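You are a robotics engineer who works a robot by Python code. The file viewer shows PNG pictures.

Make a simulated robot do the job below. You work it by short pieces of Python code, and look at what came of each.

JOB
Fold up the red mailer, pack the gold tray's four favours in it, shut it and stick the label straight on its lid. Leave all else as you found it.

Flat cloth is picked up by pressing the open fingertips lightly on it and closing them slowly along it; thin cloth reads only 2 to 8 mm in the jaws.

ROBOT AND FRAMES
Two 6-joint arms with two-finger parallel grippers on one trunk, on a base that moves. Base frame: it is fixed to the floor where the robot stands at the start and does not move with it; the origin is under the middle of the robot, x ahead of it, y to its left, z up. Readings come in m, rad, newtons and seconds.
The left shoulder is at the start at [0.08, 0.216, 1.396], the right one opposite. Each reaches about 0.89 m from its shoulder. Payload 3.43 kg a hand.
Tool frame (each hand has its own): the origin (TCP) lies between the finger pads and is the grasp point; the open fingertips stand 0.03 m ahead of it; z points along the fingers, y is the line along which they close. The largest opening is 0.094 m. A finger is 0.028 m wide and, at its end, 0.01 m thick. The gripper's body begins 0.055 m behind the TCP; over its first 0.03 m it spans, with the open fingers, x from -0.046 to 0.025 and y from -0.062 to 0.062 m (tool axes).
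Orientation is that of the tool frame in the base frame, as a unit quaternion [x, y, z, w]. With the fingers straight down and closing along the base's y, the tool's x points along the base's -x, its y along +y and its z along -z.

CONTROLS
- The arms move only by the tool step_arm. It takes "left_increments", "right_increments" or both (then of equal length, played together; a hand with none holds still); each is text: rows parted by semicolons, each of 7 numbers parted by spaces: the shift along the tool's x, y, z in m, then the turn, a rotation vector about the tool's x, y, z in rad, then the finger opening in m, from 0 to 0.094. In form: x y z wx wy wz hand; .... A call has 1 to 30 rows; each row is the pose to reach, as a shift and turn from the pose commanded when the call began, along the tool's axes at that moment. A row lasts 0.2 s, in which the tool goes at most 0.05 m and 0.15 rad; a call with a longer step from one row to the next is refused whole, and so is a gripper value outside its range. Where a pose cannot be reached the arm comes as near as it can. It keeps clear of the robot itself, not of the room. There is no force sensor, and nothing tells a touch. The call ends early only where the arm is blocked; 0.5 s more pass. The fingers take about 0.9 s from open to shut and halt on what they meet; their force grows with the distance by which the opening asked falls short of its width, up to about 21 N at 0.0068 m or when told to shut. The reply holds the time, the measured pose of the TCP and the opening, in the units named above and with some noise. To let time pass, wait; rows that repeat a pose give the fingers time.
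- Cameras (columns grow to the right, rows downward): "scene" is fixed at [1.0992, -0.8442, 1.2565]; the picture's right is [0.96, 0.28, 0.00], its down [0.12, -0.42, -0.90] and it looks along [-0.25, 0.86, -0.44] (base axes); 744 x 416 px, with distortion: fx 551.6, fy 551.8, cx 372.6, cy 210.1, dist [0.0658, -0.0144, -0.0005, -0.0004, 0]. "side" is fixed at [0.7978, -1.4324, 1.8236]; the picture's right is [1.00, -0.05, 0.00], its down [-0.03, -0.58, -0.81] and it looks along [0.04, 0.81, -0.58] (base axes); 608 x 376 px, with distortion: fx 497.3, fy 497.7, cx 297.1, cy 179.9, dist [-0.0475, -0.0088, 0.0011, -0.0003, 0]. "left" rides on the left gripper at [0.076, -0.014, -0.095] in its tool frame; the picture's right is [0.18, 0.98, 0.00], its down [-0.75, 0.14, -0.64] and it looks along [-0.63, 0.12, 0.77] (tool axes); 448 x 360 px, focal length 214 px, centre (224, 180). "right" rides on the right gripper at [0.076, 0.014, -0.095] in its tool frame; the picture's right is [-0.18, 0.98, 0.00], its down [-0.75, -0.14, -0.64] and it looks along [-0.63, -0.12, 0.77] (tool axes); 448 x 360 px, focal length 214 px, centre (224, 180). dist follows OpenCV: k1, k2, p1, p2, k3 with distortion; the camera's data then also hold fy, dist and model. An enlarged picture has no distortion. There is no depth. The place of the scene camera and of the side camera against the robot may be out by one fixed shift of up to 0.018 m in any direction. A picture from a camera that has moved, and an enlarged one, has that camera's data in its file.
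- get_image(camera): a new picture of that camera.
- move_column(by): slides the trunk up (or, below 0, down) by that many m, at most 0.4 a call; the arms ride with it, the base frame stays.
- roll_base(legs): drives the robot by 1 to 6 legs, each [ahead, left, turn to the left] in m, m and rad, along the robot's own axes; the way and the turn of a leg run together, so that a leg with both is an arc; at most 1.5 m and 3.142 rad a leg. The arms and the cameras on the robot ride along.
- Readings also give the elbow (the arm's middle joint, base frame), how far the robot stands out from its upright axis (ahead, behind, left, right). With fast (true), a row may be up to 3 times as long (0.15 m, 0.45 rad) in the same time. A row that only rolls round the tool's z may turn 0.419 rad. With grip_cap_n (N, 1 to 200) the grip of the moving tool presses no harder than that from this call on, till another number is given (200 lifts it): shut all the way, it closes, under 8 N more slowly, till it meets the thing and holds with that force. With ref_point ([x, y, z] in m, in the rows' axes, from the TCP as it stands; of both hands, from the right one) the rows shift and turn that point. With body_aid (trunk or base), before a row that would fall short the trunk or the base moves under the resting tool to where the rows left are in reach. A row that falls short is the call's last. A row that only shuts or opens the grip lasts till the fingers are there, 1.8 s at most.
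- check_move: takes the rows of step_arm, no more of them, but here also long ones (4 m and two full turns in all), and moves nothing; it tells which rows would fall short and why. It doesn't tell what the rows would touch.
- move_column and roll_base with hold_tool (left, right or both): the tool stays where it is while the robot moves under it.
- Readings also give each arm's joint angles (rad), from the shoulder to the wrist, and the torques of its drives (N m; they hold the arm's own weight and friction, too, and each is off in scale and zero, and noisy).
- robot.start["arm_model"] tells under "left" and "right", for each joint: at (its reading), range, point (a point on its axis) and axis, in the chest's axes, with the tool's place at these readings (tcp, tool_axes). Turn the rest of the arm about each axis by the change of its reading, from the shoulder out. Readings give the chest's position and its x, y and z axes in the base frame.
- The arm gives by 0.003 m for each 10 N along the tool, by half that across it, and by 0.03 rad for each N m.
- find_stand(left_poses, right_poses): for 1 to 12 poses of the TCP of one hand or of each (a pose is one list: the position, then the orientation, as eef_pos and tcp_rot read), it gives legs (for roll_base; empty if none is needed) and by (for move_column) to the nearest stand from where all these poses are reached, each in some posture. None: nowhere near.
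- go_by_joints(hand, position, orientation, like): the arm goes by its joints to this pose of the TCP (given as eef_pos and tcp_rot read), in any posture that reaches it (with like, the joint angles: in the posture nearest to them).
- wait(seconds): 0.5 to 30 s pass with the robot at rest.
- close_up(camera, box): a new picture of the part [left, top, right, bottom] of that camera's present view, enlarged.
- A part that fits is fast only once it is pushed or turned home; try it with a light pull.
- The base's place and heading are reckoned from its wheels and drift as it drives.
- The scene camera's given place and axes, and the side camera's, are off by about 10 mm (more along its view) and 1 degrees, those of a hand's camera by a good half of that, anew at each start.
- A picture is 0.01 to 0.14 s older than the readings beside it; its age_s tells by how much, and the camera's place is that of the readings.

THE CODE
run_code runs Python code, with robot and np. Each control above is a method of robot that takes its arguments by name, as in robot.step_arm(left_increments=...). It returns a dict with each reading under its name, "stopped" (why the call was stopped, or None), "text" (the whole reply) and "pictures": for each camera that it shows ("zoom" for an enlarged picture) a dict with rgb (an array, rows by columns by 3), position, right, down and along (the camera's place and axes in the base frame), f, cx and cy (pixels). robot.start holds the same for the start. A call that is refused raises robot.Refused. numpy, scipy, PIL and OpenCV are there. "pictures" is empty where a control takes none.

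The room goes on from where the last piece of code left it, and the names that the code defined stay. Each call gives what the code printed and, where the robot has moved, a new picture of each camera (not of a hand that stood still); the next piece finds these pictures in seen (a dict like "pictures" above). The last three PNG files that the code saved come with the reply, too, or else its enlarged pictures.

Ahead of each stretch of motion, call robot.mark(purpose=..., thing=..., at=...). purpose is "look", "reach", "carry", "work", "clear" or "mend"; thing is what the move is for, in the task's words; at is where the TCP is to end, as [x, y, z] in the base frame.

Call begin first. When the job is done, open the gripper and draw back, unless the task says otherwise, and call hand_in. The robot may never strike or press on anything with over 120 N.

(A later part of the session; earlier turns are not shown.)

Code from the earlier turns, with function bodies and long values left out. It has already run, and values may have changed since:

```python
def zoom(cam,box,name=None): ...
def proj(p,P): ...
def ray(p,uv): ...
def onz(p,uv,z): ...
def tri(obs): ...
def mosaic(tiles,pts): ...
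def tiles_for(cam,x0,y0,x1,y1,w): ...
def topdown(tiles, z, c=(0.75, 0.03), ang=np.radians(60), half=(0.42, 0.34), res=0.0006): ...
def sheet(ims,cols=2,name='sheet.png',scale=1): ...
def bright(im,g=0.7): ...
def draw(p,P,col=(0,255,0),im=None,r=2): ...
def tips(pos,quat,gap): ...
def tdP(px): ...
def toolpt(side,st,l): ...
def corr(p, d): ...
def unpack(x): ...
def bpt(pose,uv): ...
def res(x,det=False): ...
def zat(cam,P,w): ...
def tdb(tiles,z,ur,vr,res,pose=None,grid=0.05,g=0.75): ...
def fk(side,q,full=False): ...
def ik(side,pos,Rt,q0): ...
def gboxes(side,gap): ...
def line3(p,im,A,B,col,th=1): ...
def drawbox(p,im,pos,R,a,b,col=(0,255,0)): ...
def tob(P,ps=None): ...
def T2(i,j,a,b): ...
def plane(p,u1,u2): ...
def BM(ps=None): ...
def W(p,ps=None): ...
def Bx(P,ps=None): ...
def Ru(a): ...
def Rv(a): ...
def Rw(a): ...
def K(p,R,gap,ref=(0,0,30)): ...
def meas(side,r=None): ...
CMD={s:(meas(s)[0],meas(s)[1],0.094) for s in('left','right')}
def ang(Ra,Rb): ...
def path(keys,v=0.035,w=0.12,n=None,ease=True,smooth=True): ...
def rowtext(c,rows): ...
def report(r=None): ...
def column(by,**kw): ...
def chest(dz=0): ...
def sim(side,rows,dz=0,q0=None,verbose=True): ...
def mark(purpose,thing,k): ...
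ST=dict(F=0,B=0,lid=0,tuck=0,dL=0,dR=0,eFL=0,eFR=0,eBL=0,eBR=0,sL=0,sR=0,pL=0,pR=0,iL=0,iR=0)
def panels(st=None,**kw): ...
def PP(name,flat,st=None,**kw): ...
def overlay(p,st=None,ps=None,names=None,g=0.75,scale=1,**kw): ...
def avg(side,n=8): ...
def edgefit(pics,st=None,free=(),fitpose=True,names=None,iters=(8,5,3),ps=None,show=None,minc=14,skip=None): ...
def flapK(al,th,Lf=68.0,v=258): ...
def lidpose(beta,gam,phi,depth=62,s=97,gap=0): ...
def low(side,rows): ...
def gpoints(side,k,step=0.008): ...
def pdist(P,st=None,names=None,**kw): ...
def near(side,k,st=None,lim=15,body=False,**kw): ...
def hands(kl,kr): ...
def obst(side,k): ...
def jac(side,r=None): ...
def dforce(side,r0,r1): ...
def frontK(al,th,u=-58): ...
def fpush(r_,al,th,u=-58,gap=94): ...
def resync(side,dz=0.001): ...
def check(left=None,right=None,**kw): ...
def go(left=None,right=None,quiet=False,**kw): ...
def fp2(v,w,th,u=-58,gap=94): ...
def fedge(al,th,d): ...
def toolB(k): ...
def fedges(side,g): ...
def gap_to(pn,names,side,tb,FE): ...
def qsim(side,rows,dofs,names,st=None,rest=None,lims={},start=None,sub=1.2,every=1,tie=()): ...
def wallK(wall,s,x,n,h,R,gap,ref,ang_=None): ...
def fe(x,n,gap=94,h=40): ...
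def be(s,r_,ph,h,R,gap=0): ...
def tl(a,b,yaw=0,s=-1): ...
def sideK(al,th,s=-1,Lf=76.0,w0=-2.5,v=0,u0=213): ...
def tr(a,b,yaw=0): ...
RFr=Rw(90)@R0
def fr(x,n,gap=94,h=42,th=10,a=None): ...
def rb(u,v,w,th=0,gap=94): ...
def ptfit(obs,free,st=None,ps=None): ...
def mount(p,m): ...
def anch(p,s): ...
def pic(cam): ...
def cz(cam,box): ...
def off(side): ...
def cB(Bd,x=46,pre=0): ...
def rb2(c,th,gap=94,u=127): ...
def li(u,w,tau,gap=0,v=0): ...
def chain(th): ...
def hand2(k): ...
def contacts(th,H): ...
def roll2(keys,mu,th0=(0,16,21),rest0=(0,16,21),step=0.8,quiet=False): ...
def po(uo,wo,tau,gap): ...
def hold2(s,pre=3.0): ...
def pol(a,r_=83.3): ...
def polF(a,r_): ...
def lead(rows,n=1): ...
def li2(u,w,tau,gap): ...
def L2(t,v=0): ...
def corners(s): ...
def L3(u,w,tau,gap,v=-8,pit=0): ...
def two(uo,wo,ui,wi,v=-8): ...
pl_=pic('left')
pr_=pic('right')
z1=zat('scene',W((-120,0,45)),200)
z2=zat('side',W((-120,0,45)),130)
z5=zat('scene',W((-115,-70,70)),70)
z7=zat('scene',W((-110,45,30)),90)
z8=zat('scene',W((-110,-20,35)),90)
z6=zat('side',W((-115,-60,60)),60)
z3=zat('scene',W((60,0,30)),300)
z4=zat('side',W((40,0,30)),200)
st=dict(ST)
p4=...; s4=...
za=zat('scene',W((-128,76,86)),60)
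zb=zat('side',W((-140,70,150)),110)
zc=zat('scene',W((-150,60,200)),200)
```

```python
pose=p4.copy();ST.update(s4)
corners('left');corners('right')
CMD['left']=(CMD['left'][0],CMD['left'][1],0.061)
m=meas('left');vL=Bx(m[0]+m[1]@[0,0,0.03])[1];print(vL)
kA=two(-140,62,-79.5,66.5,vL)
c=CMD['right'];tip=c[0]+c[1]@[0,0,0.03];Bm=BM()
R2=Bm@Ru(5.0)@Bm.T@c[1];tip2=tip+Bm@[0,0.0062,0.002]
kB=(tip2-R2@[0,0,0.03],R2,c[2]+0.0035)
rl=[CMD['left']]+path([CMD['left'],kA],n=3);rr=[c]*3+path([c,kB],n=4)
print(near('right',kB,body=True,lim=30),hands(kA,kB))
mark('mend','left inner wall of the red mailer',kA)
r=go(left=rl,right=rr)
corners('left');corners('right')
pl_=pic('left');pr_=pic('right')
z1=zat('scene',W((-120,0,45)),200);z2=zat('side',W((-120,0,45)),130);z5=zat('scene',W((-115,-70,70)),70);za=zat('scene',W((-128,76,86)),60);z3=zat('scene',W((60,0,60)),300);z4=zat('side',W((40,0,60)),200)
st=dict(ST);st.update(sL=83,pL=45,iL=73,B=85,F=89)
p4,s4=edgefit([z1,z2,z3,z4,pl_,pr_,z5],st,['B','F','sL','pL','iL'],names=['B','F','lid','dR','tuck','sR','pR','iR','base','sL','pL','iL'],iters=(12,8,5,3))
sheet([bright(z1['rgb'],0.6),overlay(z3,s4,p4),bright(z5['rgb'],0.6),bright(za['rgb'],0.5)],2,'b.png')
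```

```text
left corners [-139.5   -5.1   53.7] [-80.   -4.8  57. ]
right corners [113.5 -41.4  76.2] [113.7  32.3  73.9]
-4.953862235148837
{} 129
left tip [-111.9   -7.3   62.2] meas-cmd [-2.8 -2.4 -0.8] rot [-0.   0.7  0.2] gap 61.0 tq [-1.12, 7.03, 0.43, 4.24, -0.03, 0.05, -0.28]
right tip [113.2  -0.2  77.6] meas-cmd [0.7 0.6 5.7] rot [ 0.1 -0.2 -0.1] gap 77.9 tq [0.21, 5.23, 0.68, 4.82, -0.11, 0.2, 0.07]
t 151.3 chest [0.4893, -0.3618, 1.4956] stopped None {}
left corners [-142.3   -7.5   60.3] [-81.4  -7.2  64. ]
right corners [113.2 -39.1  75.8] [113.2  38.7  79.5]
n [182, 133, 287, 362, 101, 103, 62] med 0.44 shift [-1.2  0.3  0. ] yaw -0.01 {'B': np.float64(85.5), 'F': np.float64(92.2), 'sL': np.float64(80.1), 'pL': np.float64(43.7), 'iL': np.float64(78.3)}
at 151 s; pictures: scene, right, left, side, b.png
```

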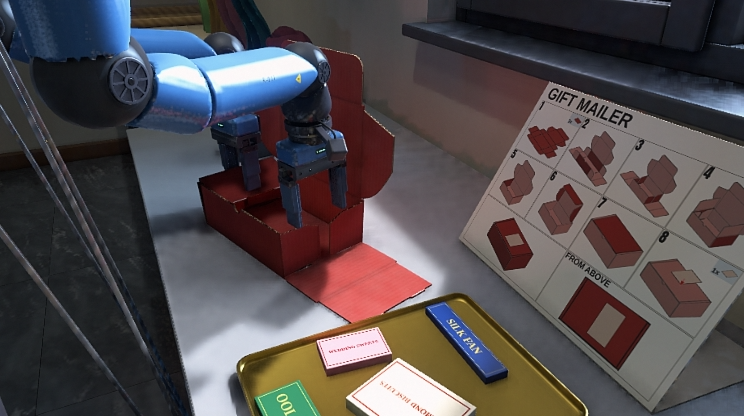

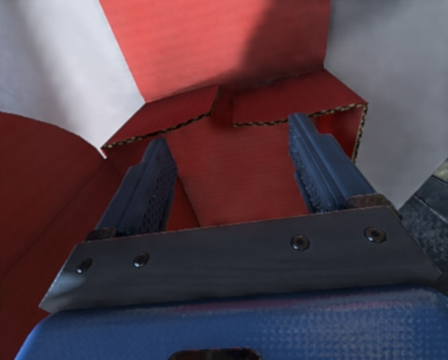

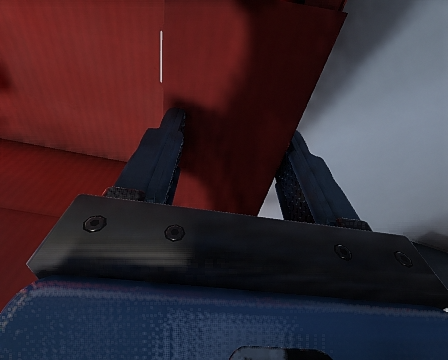

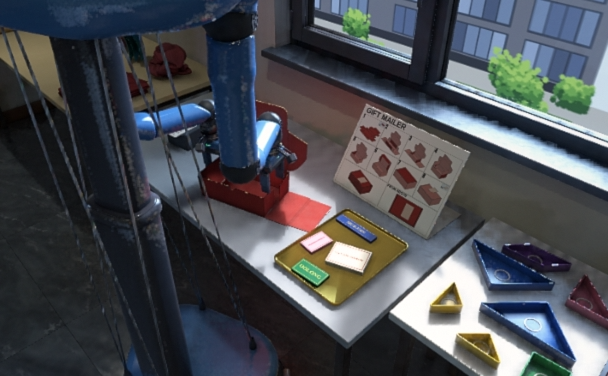

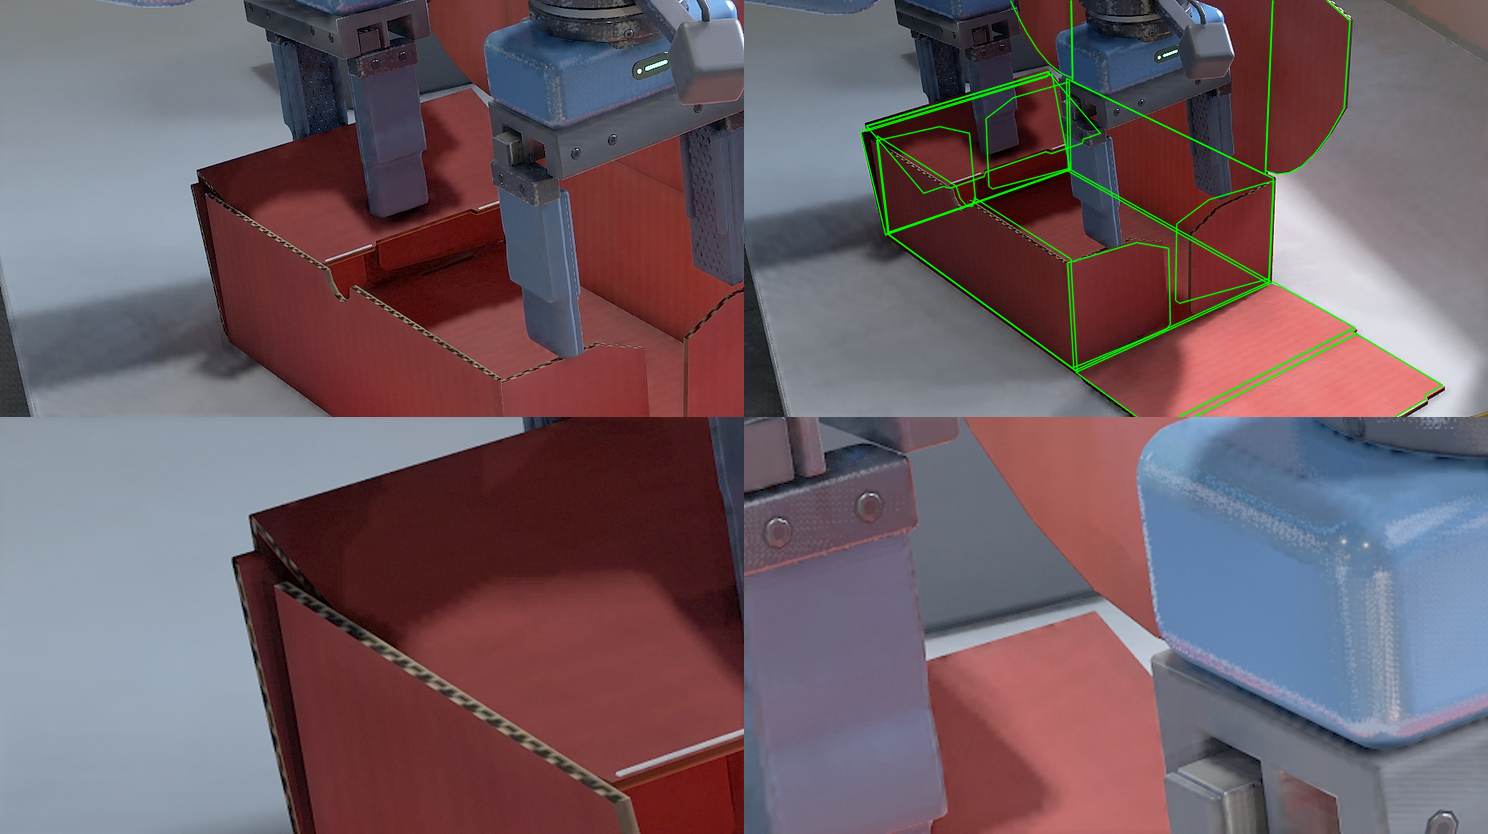

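```python
pose=p4.copy();ST.update(s4);ST['F']=89
corners('left');oL=np.array([-2,0.5])
kC=two(-129,64,-69,68,-5.3)
mark('work','left side wall of the red mailer',kC)
r=go(left=path([CMD['left'],kC],n=3))
corners('left')
pl_=pic('left');pr_=pic('right')
z1=zat('scene',W((-120,0,45)),200);z2=zat('side',W((-120,0,45)),130);z5=zat('scene',W((-115,-70,70)),70);za=zat('scene',W((-128,76,86)),60);z3=zat('scene',W((60,0,60)),300);z4=zat('side',W((40,0,60)),200)
st=dict(ST);st.update(sL=89,pL=42,iL=70)
p4,s4=edgefit([z1,z2,z3,z4,pl_,pr_,z5],st,['B','sL','pL','iL'],names=['B','lid','dR','tuck','sR','pR','iR','base','sL','pL','iL'],iters=(8,5,3))
sheet([bright(z1['rgb'],0.5),overlay(z1,s4,p4),bright(z5['rgb'],0.6),bright(za['rgb'],0.5)],2,'b.png')
```

```text
left corners [-141.2   -7.7   60.3] [-80.3  -7.5  64. ]
left tip [-99.1 -10.1  64.7] meas-cmd [-1.7 -4.9 -0.7] rot [ 0.1  0.7 -0.1] gap 61.8 tq [-2.1, 7.2, 0.21, 5.26, 0.21, 0.12, -0.34]
right tip [114.7  -0.   77.2] meas-cmd [1.1 1.1 5.3] rot [ 0.1 -0.2 -0.1] gap 77.8 tq [-0.08, 5.51, 1.03, 4.9, 0.04, 0.08, 0.08]
t 153.1 chest [0.4896, -0.3613, 1.4956] stopped None {}
left corners [-129.9  -10.1   63.1] [-68.2 -10.2  66.4]
n [131, 96, 222, 269, 70, 69, 49] med 0.47 shift [ 1.8 -3.1  0. ] yaw 0.62 {'B': np.float64(79.5), 'sL': np.float64(89.7), 'pL': np.float64(-29.8), 'iL': np.float64(140.7)}
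at 153 s; pictures: scene, left, side, b.png
```

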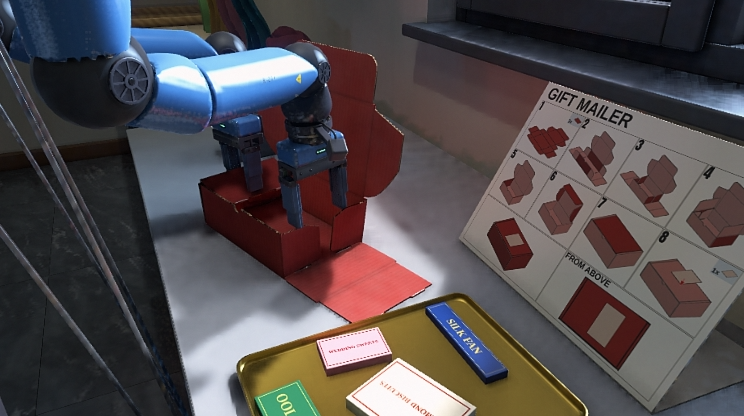

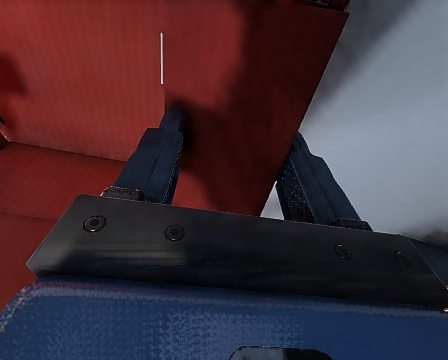

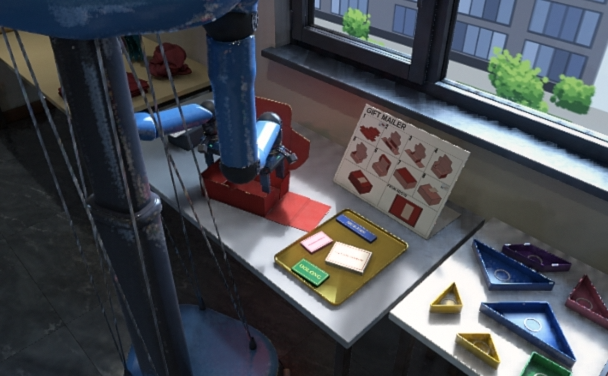

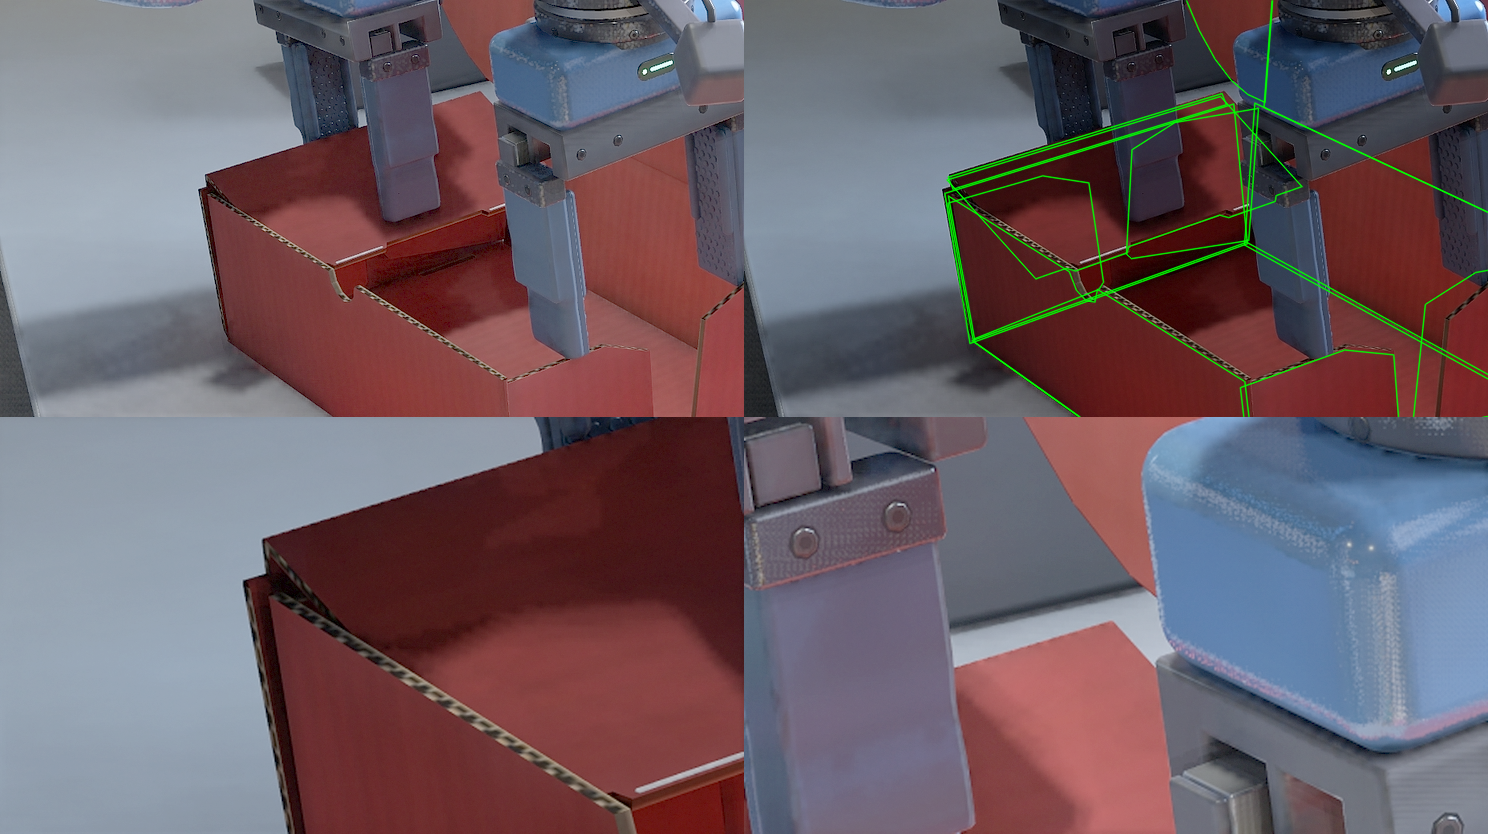

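```python
z9=zat('scene',W((120,20,50)),170);z10=zat('side',W((120,20,50)),120);z7=zat('scene',W((-115,30,20)),90)
st=dict(s4);st.update(sL=88,pL=40,iL=73,eBR=72)
p5,s5=edgefit([z9,z10,z3,z4,pr_],st,['B','F','eBR','eFR'],ps=p4,names=['B','F','lid','dR','tuck','sR','pR','iR','base','eBR','eFR'],iters=(12,8,5,3))
sheet([bright(z9['rgb'],0.6),overlay(z9,s5,p5),bright(z10['rgb'],0.6),overlay(pr_,s5,p5,scale=1.15),bright(z7['rgb'],0.4),overlay(z7,s5,p5,g=0.4)],2,'b.png')
corners('right')
```

```text
n [159, 191, 245, 326, 85] med 0.47 shift [-0.3 -3.   0. ] yaw 0.71 {'B': np.float64(78.9), 'F': np.float64(94.6), 'eBR': np.float64(64.3), 'eFR': np.float64(97.7)}
right corners [114.7 -38.9  75.4] [114.7  38.9  79. ]
at 153 s; pictures: b.png
```

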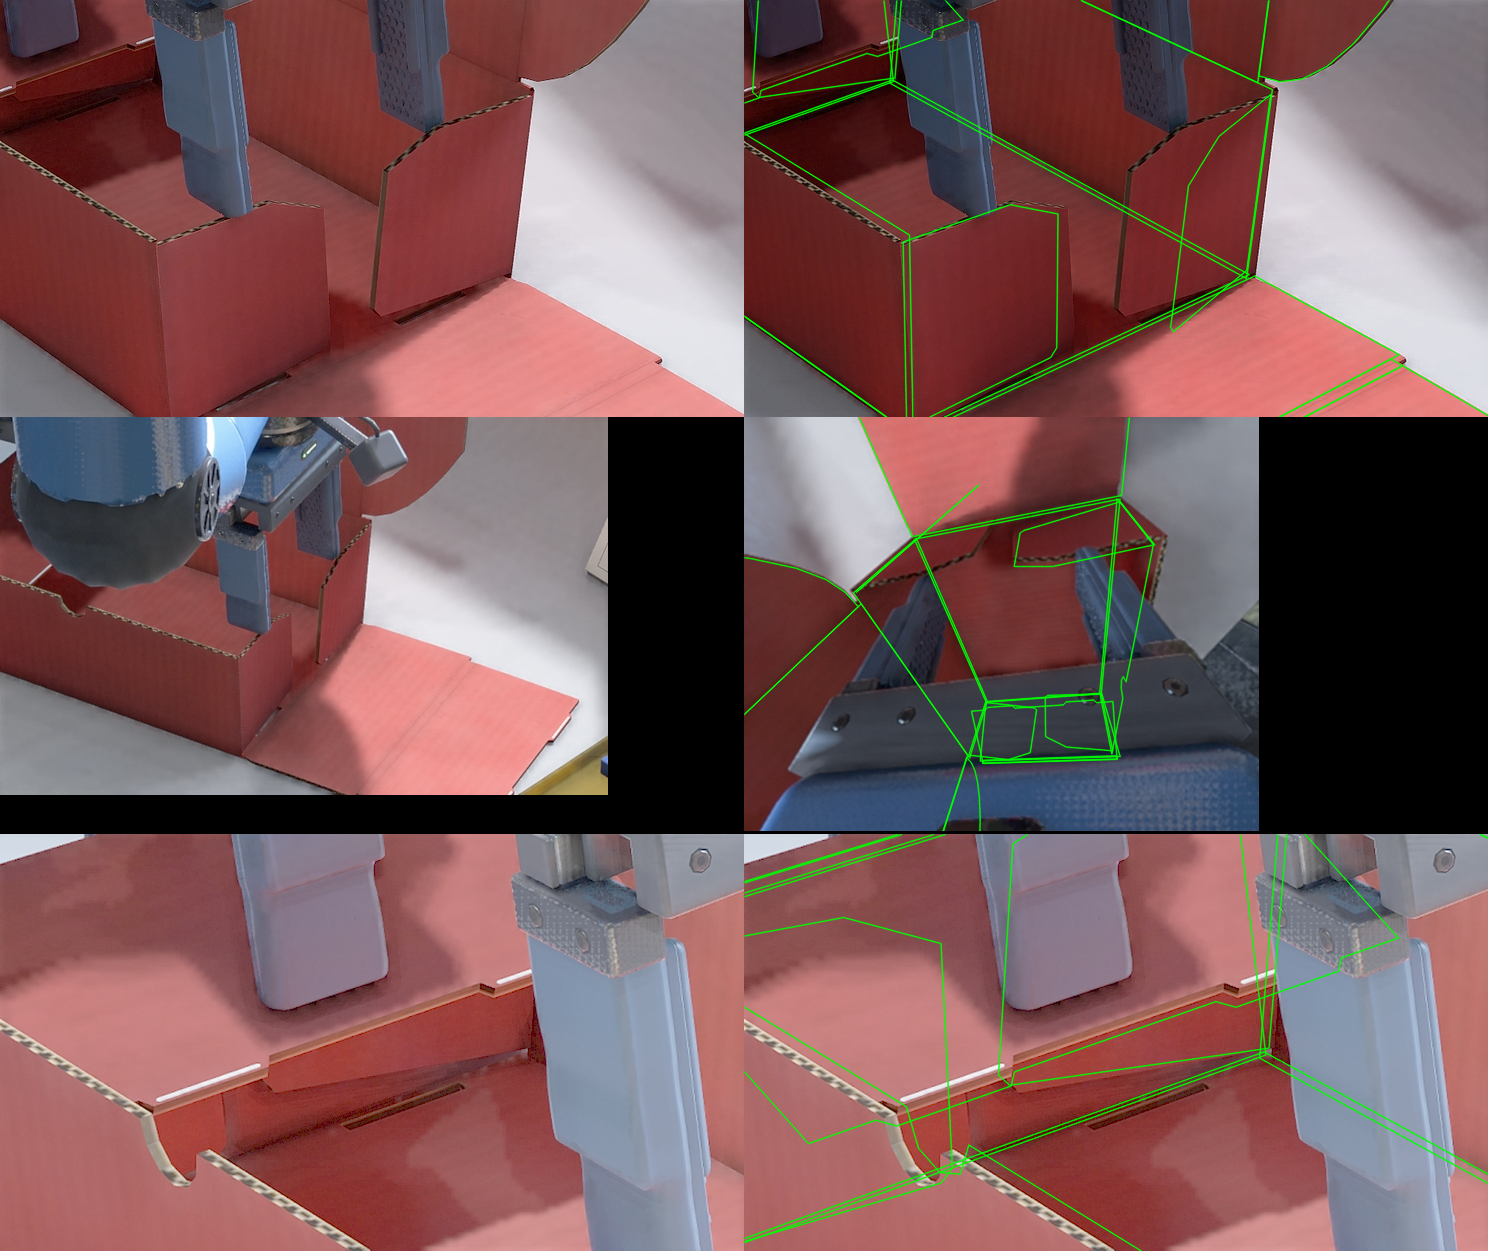

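```python
st=dict(s4);st.update(sL=87,pL=42,iL=72,B=79,F=89,eBR=88,eFR=95)
z11=zat('scene',W((-125,-80,40)),90);z12=zat('side',W((-125,-80,40)),70);z13=zat('scene',W((125,-80,40)),120);z14=zat('side',W((125,-80,40)),80)
p5,s5=edgefit([z1,z2,z3,z4,pl_,pr_,z5,z11,z12,z13,z14],st,['B','F','sL','iL'],ps=p4,names=['B','F','lid','dR','tuck','sR','pR','iR','sL','pL','iL'],iters=(5,3,2))
print(s5['sL']+s5['pL']+s5['iL'])
sheet([overlay(z11,s5,p5,g=.6),overlay(z12,s5,p5,g=.6),overlay(z13,s5,p5,g=.6),overlay(z14,s5,p5,g=.6),overlay(z5,s5,p5,g=.6),overlay(pl_,s5,p5,scale=1.15)],2,'b.png')
```

```text
n [90, 92, 221, 284, 58, 94, 39, 44, 64, 38, 69] med 0.48 shift [ 0.8 -1.   0. ] yaw 0.28 {'B': np.float64(79.7), 'F': np.float64(87.6), 'sL': np.float64(85.8), 'iL': np.float64(72.2)}
200.01245864448063
at 153 s; pictures: b.png
```

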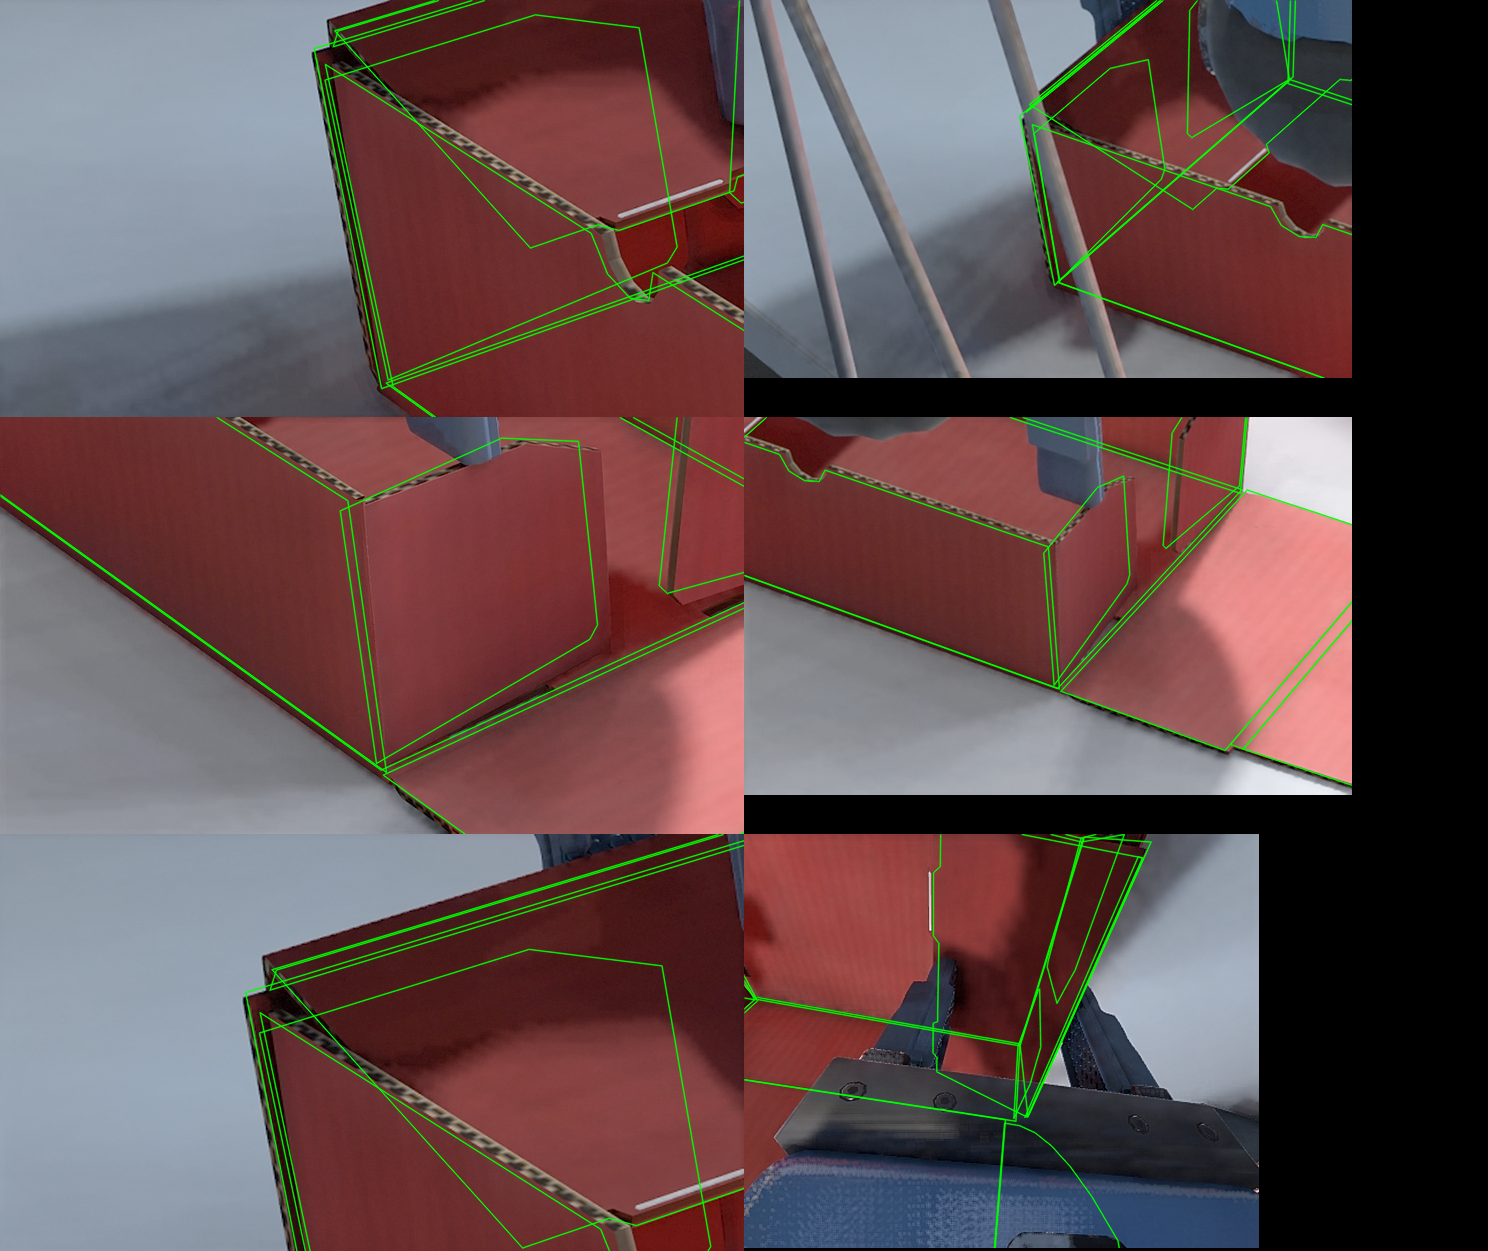

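```python
pose=p5.copy();ST.update(s5);ST['F']=90
corners('left');c=CMD['left'];vL=Bx(c[0]+c[1]@[0,0,0.03])[1];print(vL)
oL=np.array([-1.7,0])
ks=[two(-128,64,-68,66.5,vL),two(-128,52,-76.3,53.1,vL),two(-128.3,41.6,-85.4,41.6,vL),two(-128.5,33,-97,33,vL),two(-128.5,29,-108.5,29,vL),two(-128.5,29,-119,29,vL)]
rows=path([CMD['left'],ks[0]],n=2)+path(ks,n=12)
rows=lead(rows);rows[-2]=(rows[-2][0],rows[-2][1],0.006);rows[-1]=(rows[-1][0],rows[-1][1],0.0);rows+=[rows[-1]]*2
print([round(k[2]*1000) for k in rows])
mark('work','left inner wall of the red mailer',ks[-1])
r=go(left=rows);print(r['text'][-400:])
corners('left')
pl_=pic('left');pr_=pic('right')
z1=zat('scene',W((-120,0,45)),200);z2=zat('side',W((-120,0,45)),130);z5=zat('scene',W((-120,-70,70)),70);z7=zat('scene',W((-110,35,15)),80)
sheet([bright(z1['rgb'],0.6),bright(z2['rgb'],0.6),bright(z5['rgb'],0.6),bright(z7['rgb'],0.45)],2,'b.png')
```

```text
left corners [-130.8   -8.4   63.1] [-69.1  -8.9  66.4]
-3.809449151772105
[60, 58, 55, 51, 47, 42, 37, 31, 26, 21, 17, 13, 6, 0, 0, 0]
STOPPED time_s: 155.3
left_eef_pos: [0.6037, 0.0304, 0.8526]
left_tcp_rot: [-0.491, 0.871, -0.002, 0.003]
left_finger_gap: 0.054
left_joint angles: [-0.394, -0.017, 0.0, 1.475, 0.003, -1.45, 0.344]
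left_joint torques: [-1.19, 5.53, 0.08, 2.88, -0.01, -0.11, -0.31]
left_elbow: [0.3606, -0.1681, 1.1295]
right_eef_pos: [0.7923, -0.0796, 0.8691]
right_tcp_rot: [0.962, -0.272, 0.008, -0.021]
right_finger_gap: 0.0778
right_joint angles: [-0.267, -0.113, 0.0, 1.623, -0.016, -1.47, -1.244]
right_joint torques: [-0.37, 4.86, 0.82, 4.82, 0.02, 0.01, 0.1]
right_elbow: [0.7193, -0.3963, 1.1312]
left joints allow a turn about the tool's z of: [3.316, -2.618]
trunk travel left (down, up): [-0.828, 0.012]
robot x, y, heading: [0.488, -0.3611, 1.079]
stands out: [0.447, 0.383, 0.362, 0.328]
chest position: [0.4894, -0.3594, 1.4945]
chest axes: [[0.472, 0.8816, -0.0018], [-0.8816, 0.472, -0.0014], [-0.0004, 0.0022, 1.0]]
stopped in row 10 (left hand): the arm was blocked; the commanded pose is now the measured one
left tip [-106.4   -0.9   59.9] meas-cmd [15.4  2.8 30.9] rot [ 0.2 -0.4 -0. ] gap 54.0 tq [-1.19, 5.53, 0.08, 2.88, -0.01, -0.11, -0.31]
right tip [111.8   3.7  76.4] meas-cmd [-1.   4.4  4.5] rot [-0.  -0.2 -0.2] gap 77.8 tq [-0.37, 4.86, 0.82, 4.82, 0.02, 0.01, 0.1]
t 155.3 chest [0.4894, -0.3594, 1.4945] stopped stopped in row 10 (left hand): the arm was blocked; the commanded pose is now the measured one {}
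!!! time_s: 155.3
left_eef_pos: [0.6037, 0.0304, 0.8526]
left_tcp_rot: [-0.491, 0.871, -0.002, 0.003]
left_finger_gap: 0.054
left_joint angles: [-0.394, -0.017, 0.0, 1.475, 0.003, -1.45, 0.344]
left_joint torques: [-1.19, 5.53, 0.08, 2.88, -0.01, -0.11, -0.31]
left_elbow: [0.3606, -0.1681, 1.1295]
right_eef_pos: [0.7923, -0.0796, 0.8691]
right_tcp_rot: [0.962, -0.272, 0.008, -0.021]
right_finger_gap: 0.0778
right_joint angles: [-0.267, -0.113, 0.0, 1.623, -0.016, -1.47, -1.244]
right_joint torques: [-0.37, 4.86, 0.82, 4.82, 0.02, 0.01, 0.1]
right_elbow: [0.7193, -0.3963, 1.1312]
left joints allow a turn about the tool's z of: [3.316, -2.618]
trunk travel left (down, up): [-0.828, 0.012]
robot x, y, heading: [0.488, -0.3611, 1.079]
stands out: [0.447, 0.383, 0.362, 0.328]
chest position: [0.4894, -0.3594, 1.4945]
chest axes: [[0.472, 0.8816, -0.0018], [-0.8816, 0.472, -0.0014], [-0.0004, 0.0022, 1.0]]
stopped in row 10 (left hand): the arm was blocked; the commanded pose is now the measured one
Traceback (most recent call last):
  File "code106", line 9, in <module>
    r=go(left=rows);print(r['text'][-400:])
  File "code50", line 15, in go
    if 'out of reach' in r['text'] or r['stopped']: print('!!!',r['text']);raise RuntimeError('fell short')
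                                                                           ^^^^^^^^^^^^^^^^^^^^^^^^^^^^^^^^
RuntimeError: fell short
at 155 s; pictures: scene, left, side
```

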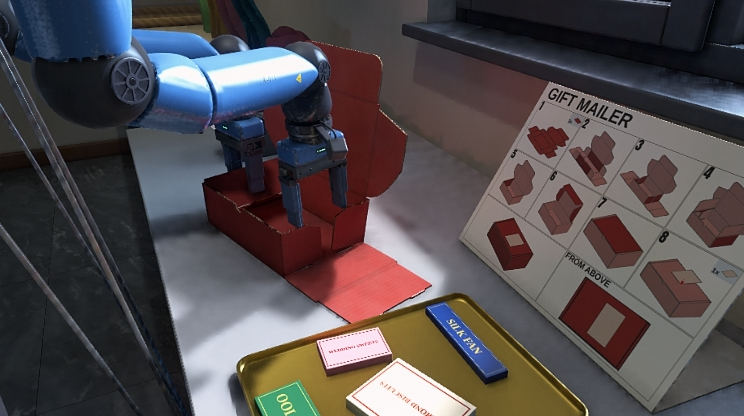

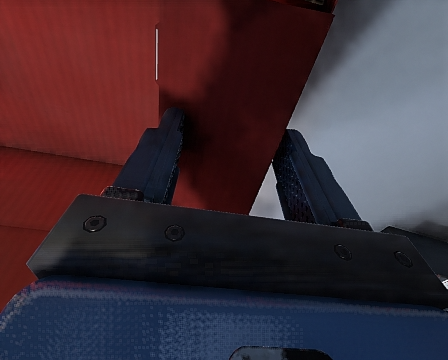

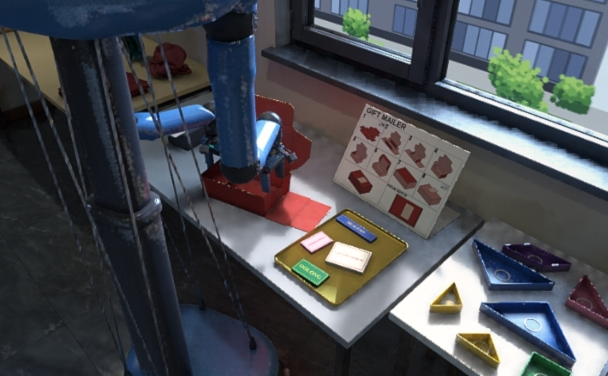

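```python
resync('left');CMD['left']=(CMD['left'][0],CMD['left'][1],0.021);corners('left')
pl_=pic('left');pr_=pic('right')
z1=zat('scene',W((-120,0,45)),200);z2=zat('side',W((-120,0,45)),130);z5=zat('scene',W((-120,-70,70)),70);z7=zat('scene',W((-110,35,25)),90);za=zat('scene',W((-125,76,80)),70);z6=zat('side',W((-120,-70,70)),60)
sheet([bright(z1['rgb'],0.6),bright(z2['rgb'],0.6),bright(z5['rgb'],0.5),bright(z7['rgb'],0.45),bright(za['rgb'],0.5),bright(z6['rgb'],0.5)],2,'b.png')
sheet([bright(pl_['rgb'],0.45)],1,'a.png',3)
```

```text
left corners [-133.4   -0.9   59.7] [-79.4  -0.9  60.1]
at 156 s; pictures: b.png, a.png
```

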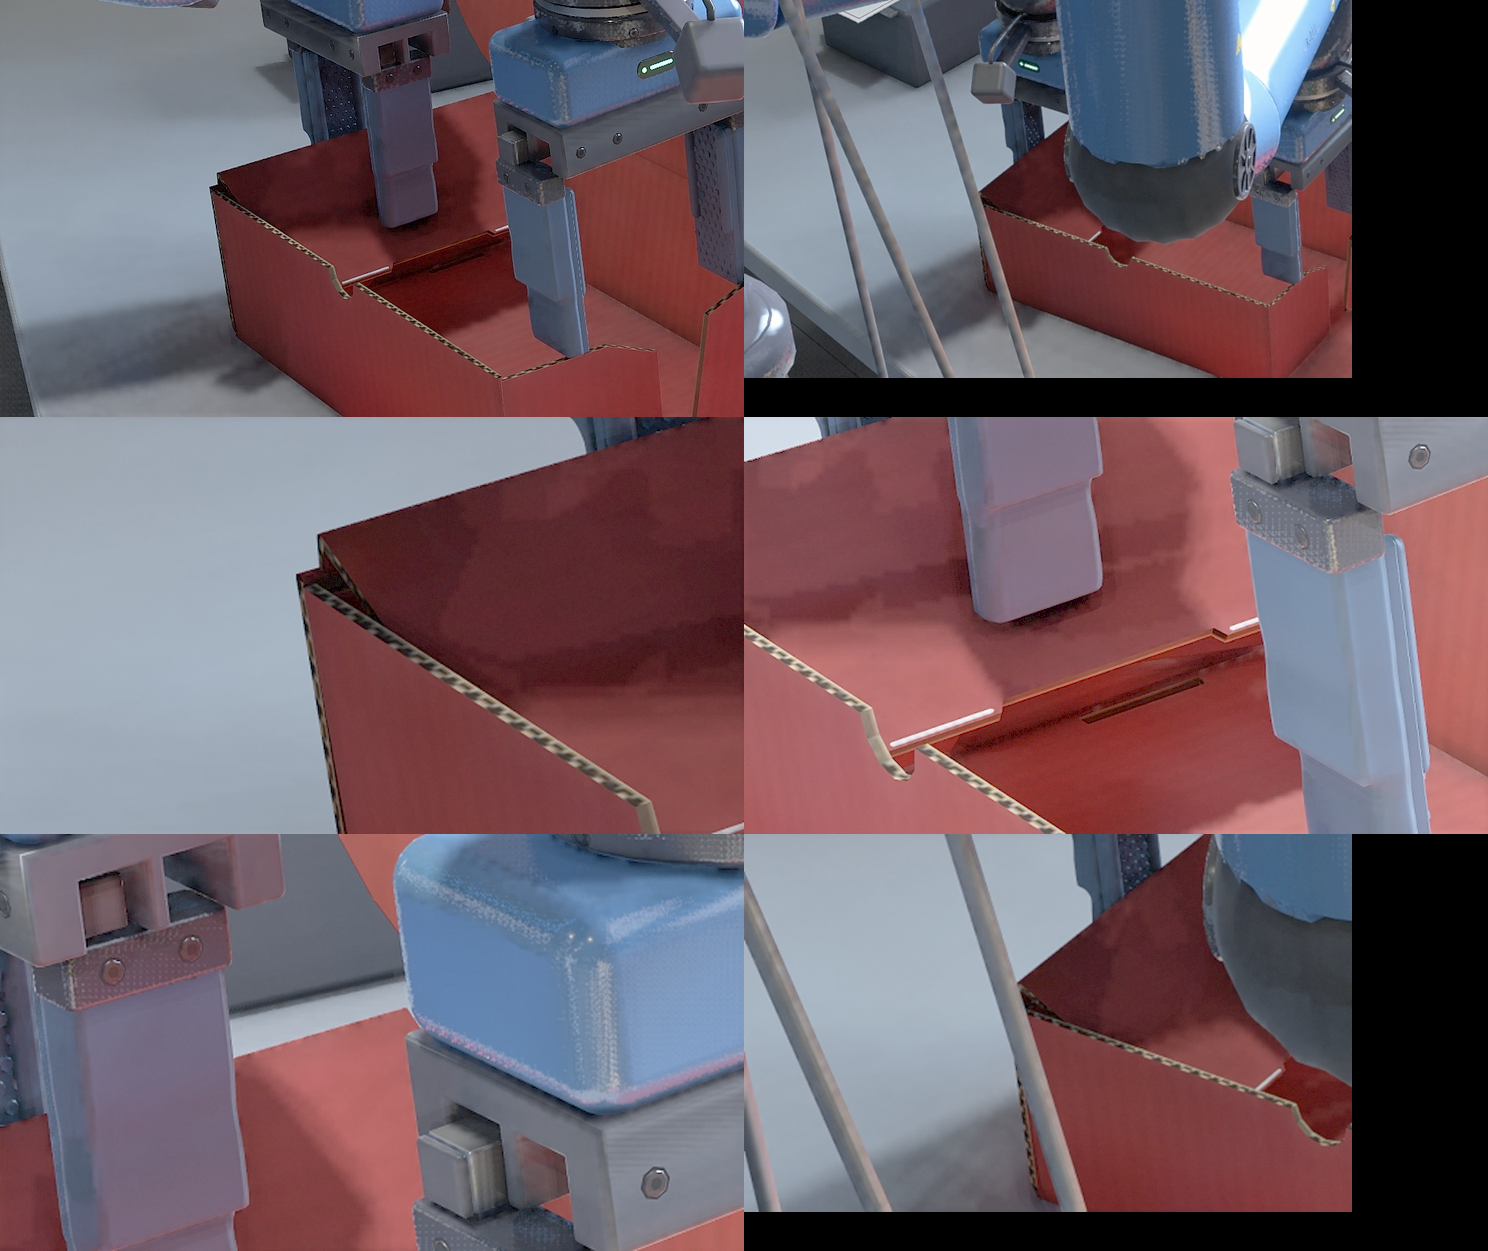

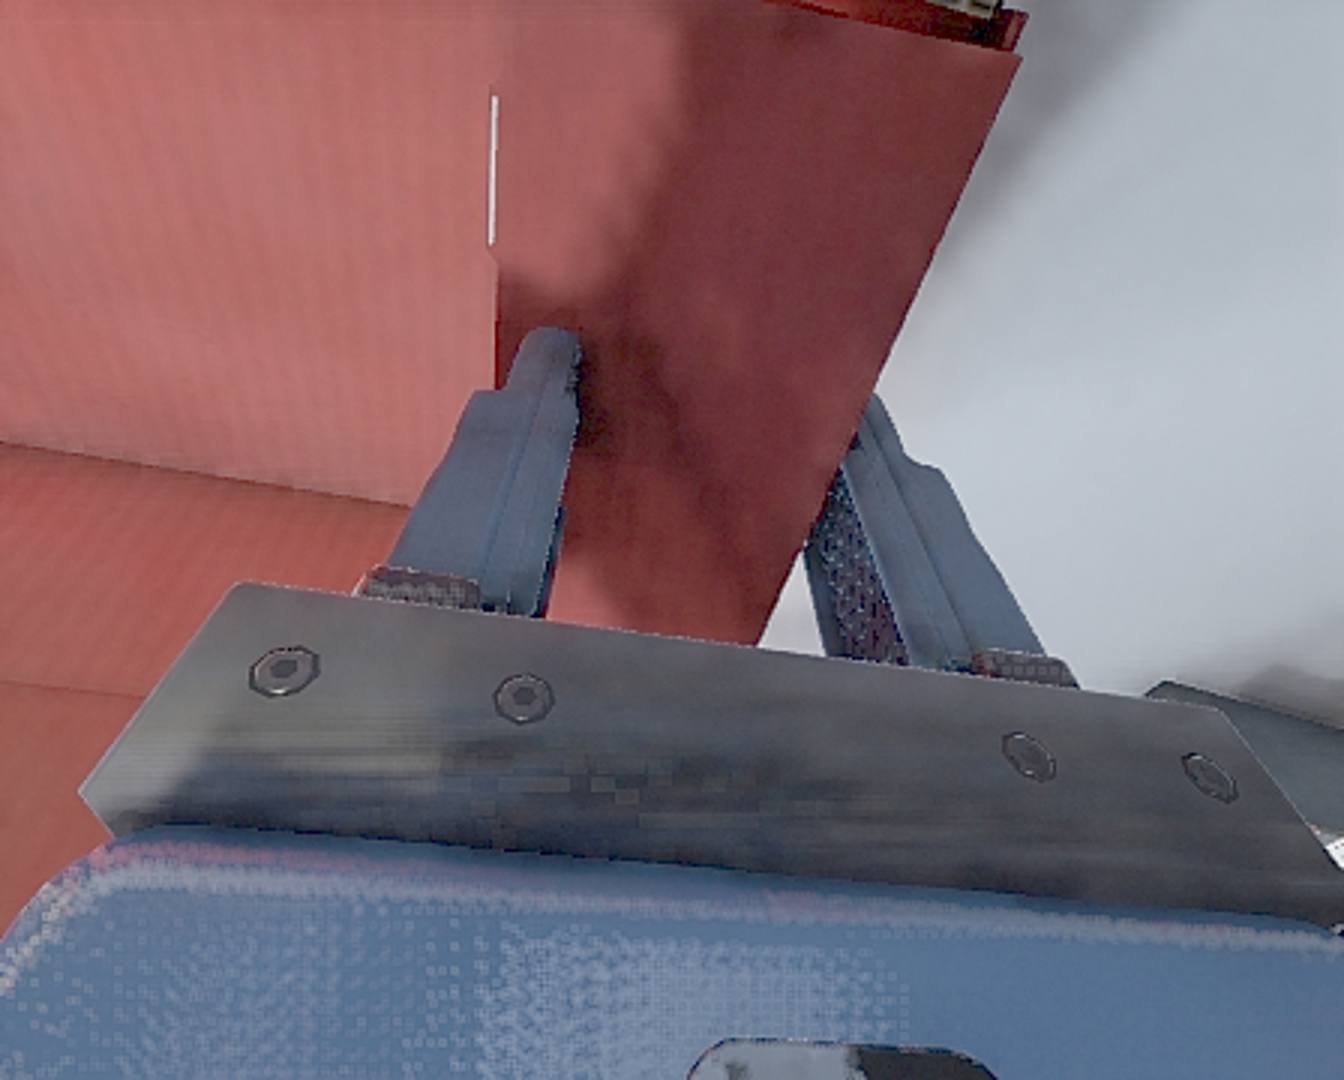

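```python
z3=zat('scene',W((60,0,60)),300);z4=zat('side',W((40,0,60)),200);z9=zat('scene',W((120,20,50)),170);z10=zat('side',W((120,20,50)),120)
z11=zat('scene',W((-125,-80,40)),90);z12=zat('side',W((-125,-80,40)),70);z13=zat('scene',W((125,-80,40)),120);z14=zat('side',W((125,-80,40)),80)
st=dict(ST);st.update(sL=88,pL=25,iL=97,B=76,F=90,eBR=86,eFR=95)
nm=['B','F','lid','dR','tuck','sR','pR','iR','sL','pL','iL']
p5,s5=edgefit([z1,z2,z3,z4,z5,z9,z10,z11,z12,z13,z14],st,['B','F','sL','iL'],names=nm,iters=(8,5,3,2))
p6,s6=edgefit([pr_],s5,[],names=['B','F','lid','dR','sR','pR','iR'],iters=(8,5,3,2))
p7,s7=edgefit([z9,z10,z13,z14,pr_],s5,['eBR','eFR'],ps=p5,fitpose=False,names=['eBR','eFR'],iters=(8,5,3,2))
def fing(p,im,side):
    m=meas(side)
    for s in(1,-1):
        C=np.array([[x,s*m[2]/2,z] for x,z in((-.014,.0),(-.014,.03),(.014,.03),(.014,0.))])@m[1].T+m[0]
        for i in range(3): line3(p,im,C[i],C[i+1],(255,255,0))
    return im
sheet([fing(z1,overlay(z1,s7,p5,g=.6),'left'),fing(z2,overlay(z2,s7,p5,g=.6),'left'),fing(z9,overlay(z9,s7,p5,g=.6),'right'),fing(z10,overlay(z10,s7,p5,g=.6),'right'),overlay(pr_,s7,p5,scale=1.15),overlay(pl_,s7,p5,scale=1.15)],2,'b.png')
```

```text
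n [145, 138, 254, 281, 60, 81, 140, 71, 79, 38, 88] med 0.35 shift [-1.3  3.3  0. ] yaw -0.95 {'B': np.float64(78.5), 'F': np.float64(89.2), 'sL': np.float64(86.7), 'iL': np.float64(102.5)}
n [48] med 0.42 shift [0.9 0.2 0. ] yaw 0.75 {}
n [45, 41, 25, 27, 25] med 0.33 shift [-1.3  3.3  0. ] yaw -0.95 {'eBR': np.float64(85.7), 'eFR': np.float64(91.0)}
at 156 s; pictures: b.png
```

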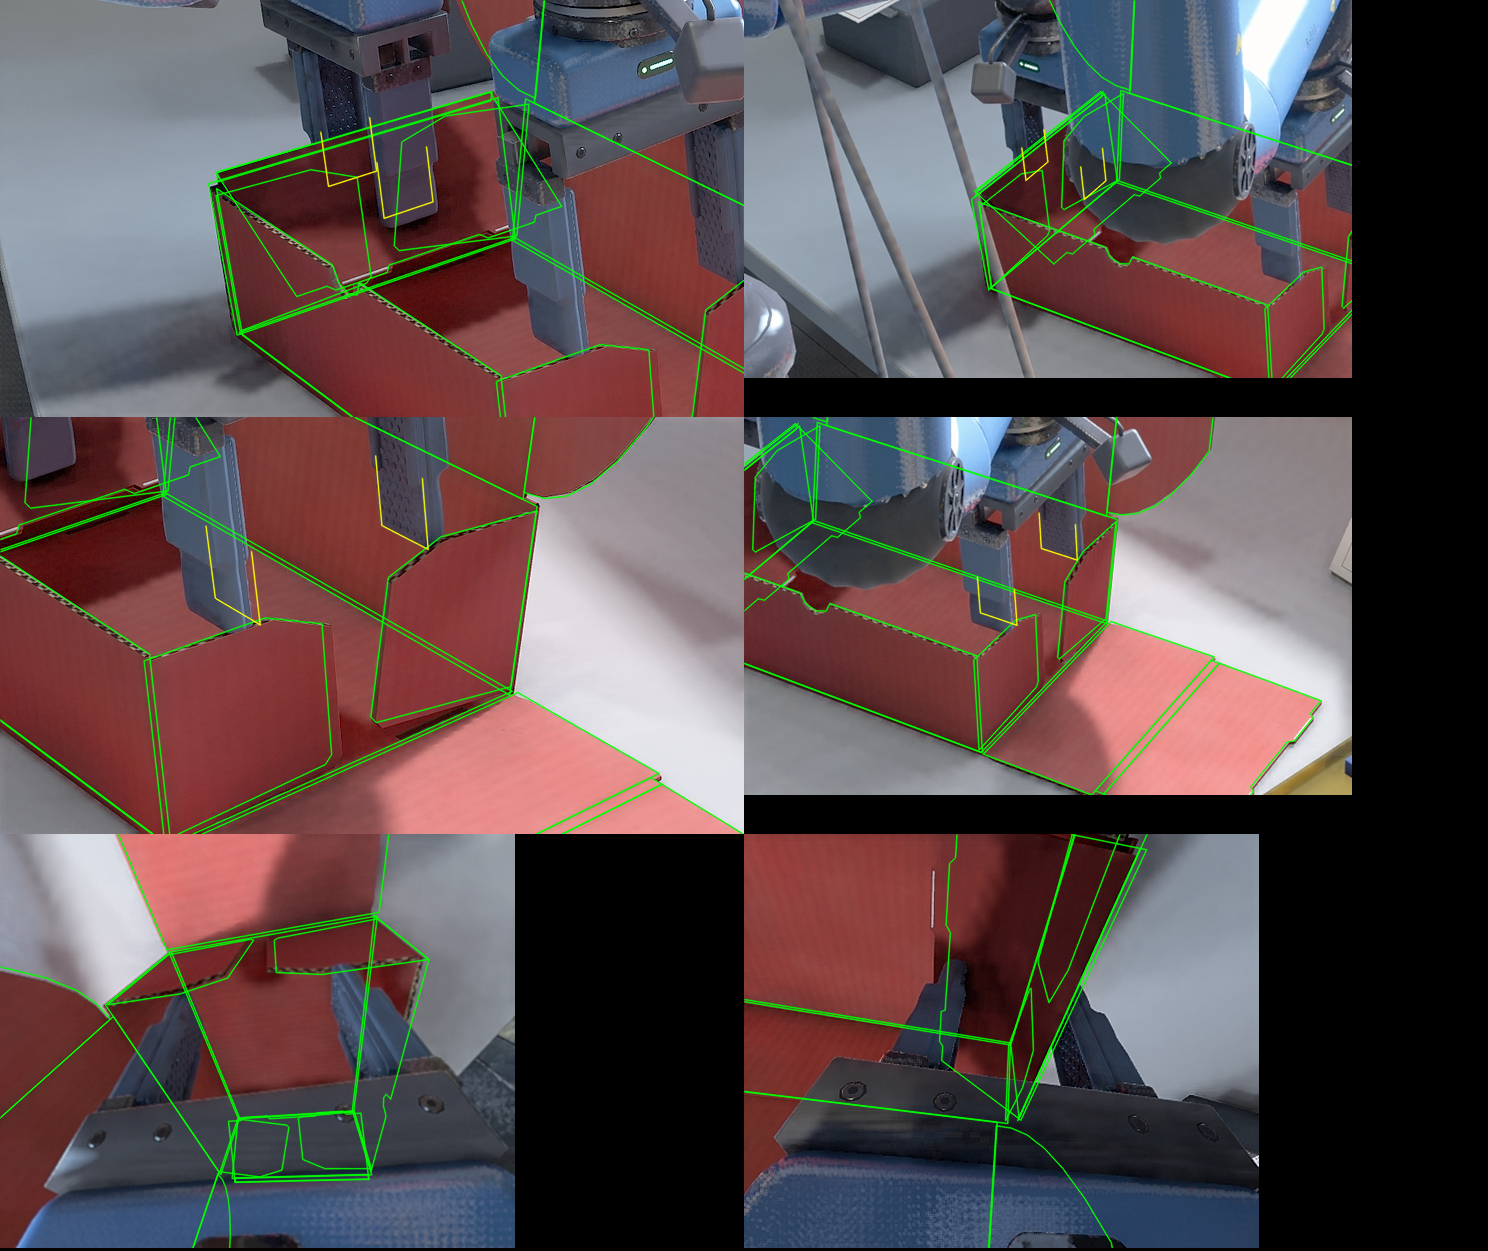

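```python
pose=p5.copy();ST.update(s7)
corners('left');corners('right')
c=CMD['left'];CMD['left']=(c[0],c[1],0.056)
kA=(c[0]+BM()@[0.001,0,0.003],c[1],0.056)
kB0=K((114,1,90),Ru(1.5)@RFr,86);kB=K((123,1,91),Ru(1.5)@RFr,94)
c=CMD['right'];off=BM()@np.array([-1,4.4,0])/1000
CMD['right']=(c[0]+off,c[1],c[2])
rl=[CMD['left'],kA,kA];rr=[CMD['right']]+path([CMD['right'],kB0,kB],n=4)
print(near('right',kB,body=True,lim=30))
mark('mend','right ears of the red mailer',kB)
r=go(left=rl,right=rr)
corners('left');corners('right')
pl_=pic('left');pr_=pic('right')
z1=zat('scene',W((-120,0,45)),200);z3=zat('scene',W((60,0,60)),300);z4=zat('side',W((40,0,60)),200);z9=zat('scene',W((120,20,50)),170);z10=zat('side',W((120,20,50)),120)
st=dict(ST);st.update(F=80)
p5,s5=edgefit([z1,z3,z4,z9,z10,pr_],st,['B','F','eBR','eFR'],names=['B','F','lid','dR','tuck','sR','pR','iR','eBR','eFR'],iters=(12,8,5,3))
sheet([overlay(z1,s5,p5,g=.6),fing(z9,overlay(z9,s5,p5,g=.6),'right'),fing(z10,overlay(z10,s5,p5,g=.6),'right'),overlay(pr_,s5,p5,scale=1.15)],2,'b.png')
```

```text
left corners [-132.1   -6.4   59.7] [-78.1  -5.5  60.1]
right corners [113.4 -36.6  74.7] [112.7  41.1  78.2]
{}
left tip [-100.8   -9.3   60.4] meas-cmd [ 3.8 -3.4 -3.5] rot [-0.1  1.1  0.2] gap 56.3 tq [-1.03, 7.04, 0.11, 4.55, -0.02, 0.09, -0.26]
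right tip [126.7  -3.6  95.8] meas-cmd [ 3.6 -4.7  4.8] rot [ 0.1 -0.1 -0.2] gap 93.8 tq [0.13, 7.06, 0.9, 6.04, -0.02, 0.19, 0.02]
t 158.4 chest [0.4896, -0.3617, 1.4955] stopped None {}
left corners [-128.9   -9.9   60.8] [-72.7  -8.8  60.1]
right corners [126.5 -50.5  94.5] [126.8  43.2  97.1]
n [99, 226, 308, 136, 194, 103] med 0.43 shift [-1.7  0.1  0. ] yaw -0.16 {'B': np.float64(78.0), 'F': np.float64(81.5), 'eBR': np.float64(84.2), 'eFR': np.float64(88.7)}
at 158 s; pictures: scene, right, left, side, b.png
```

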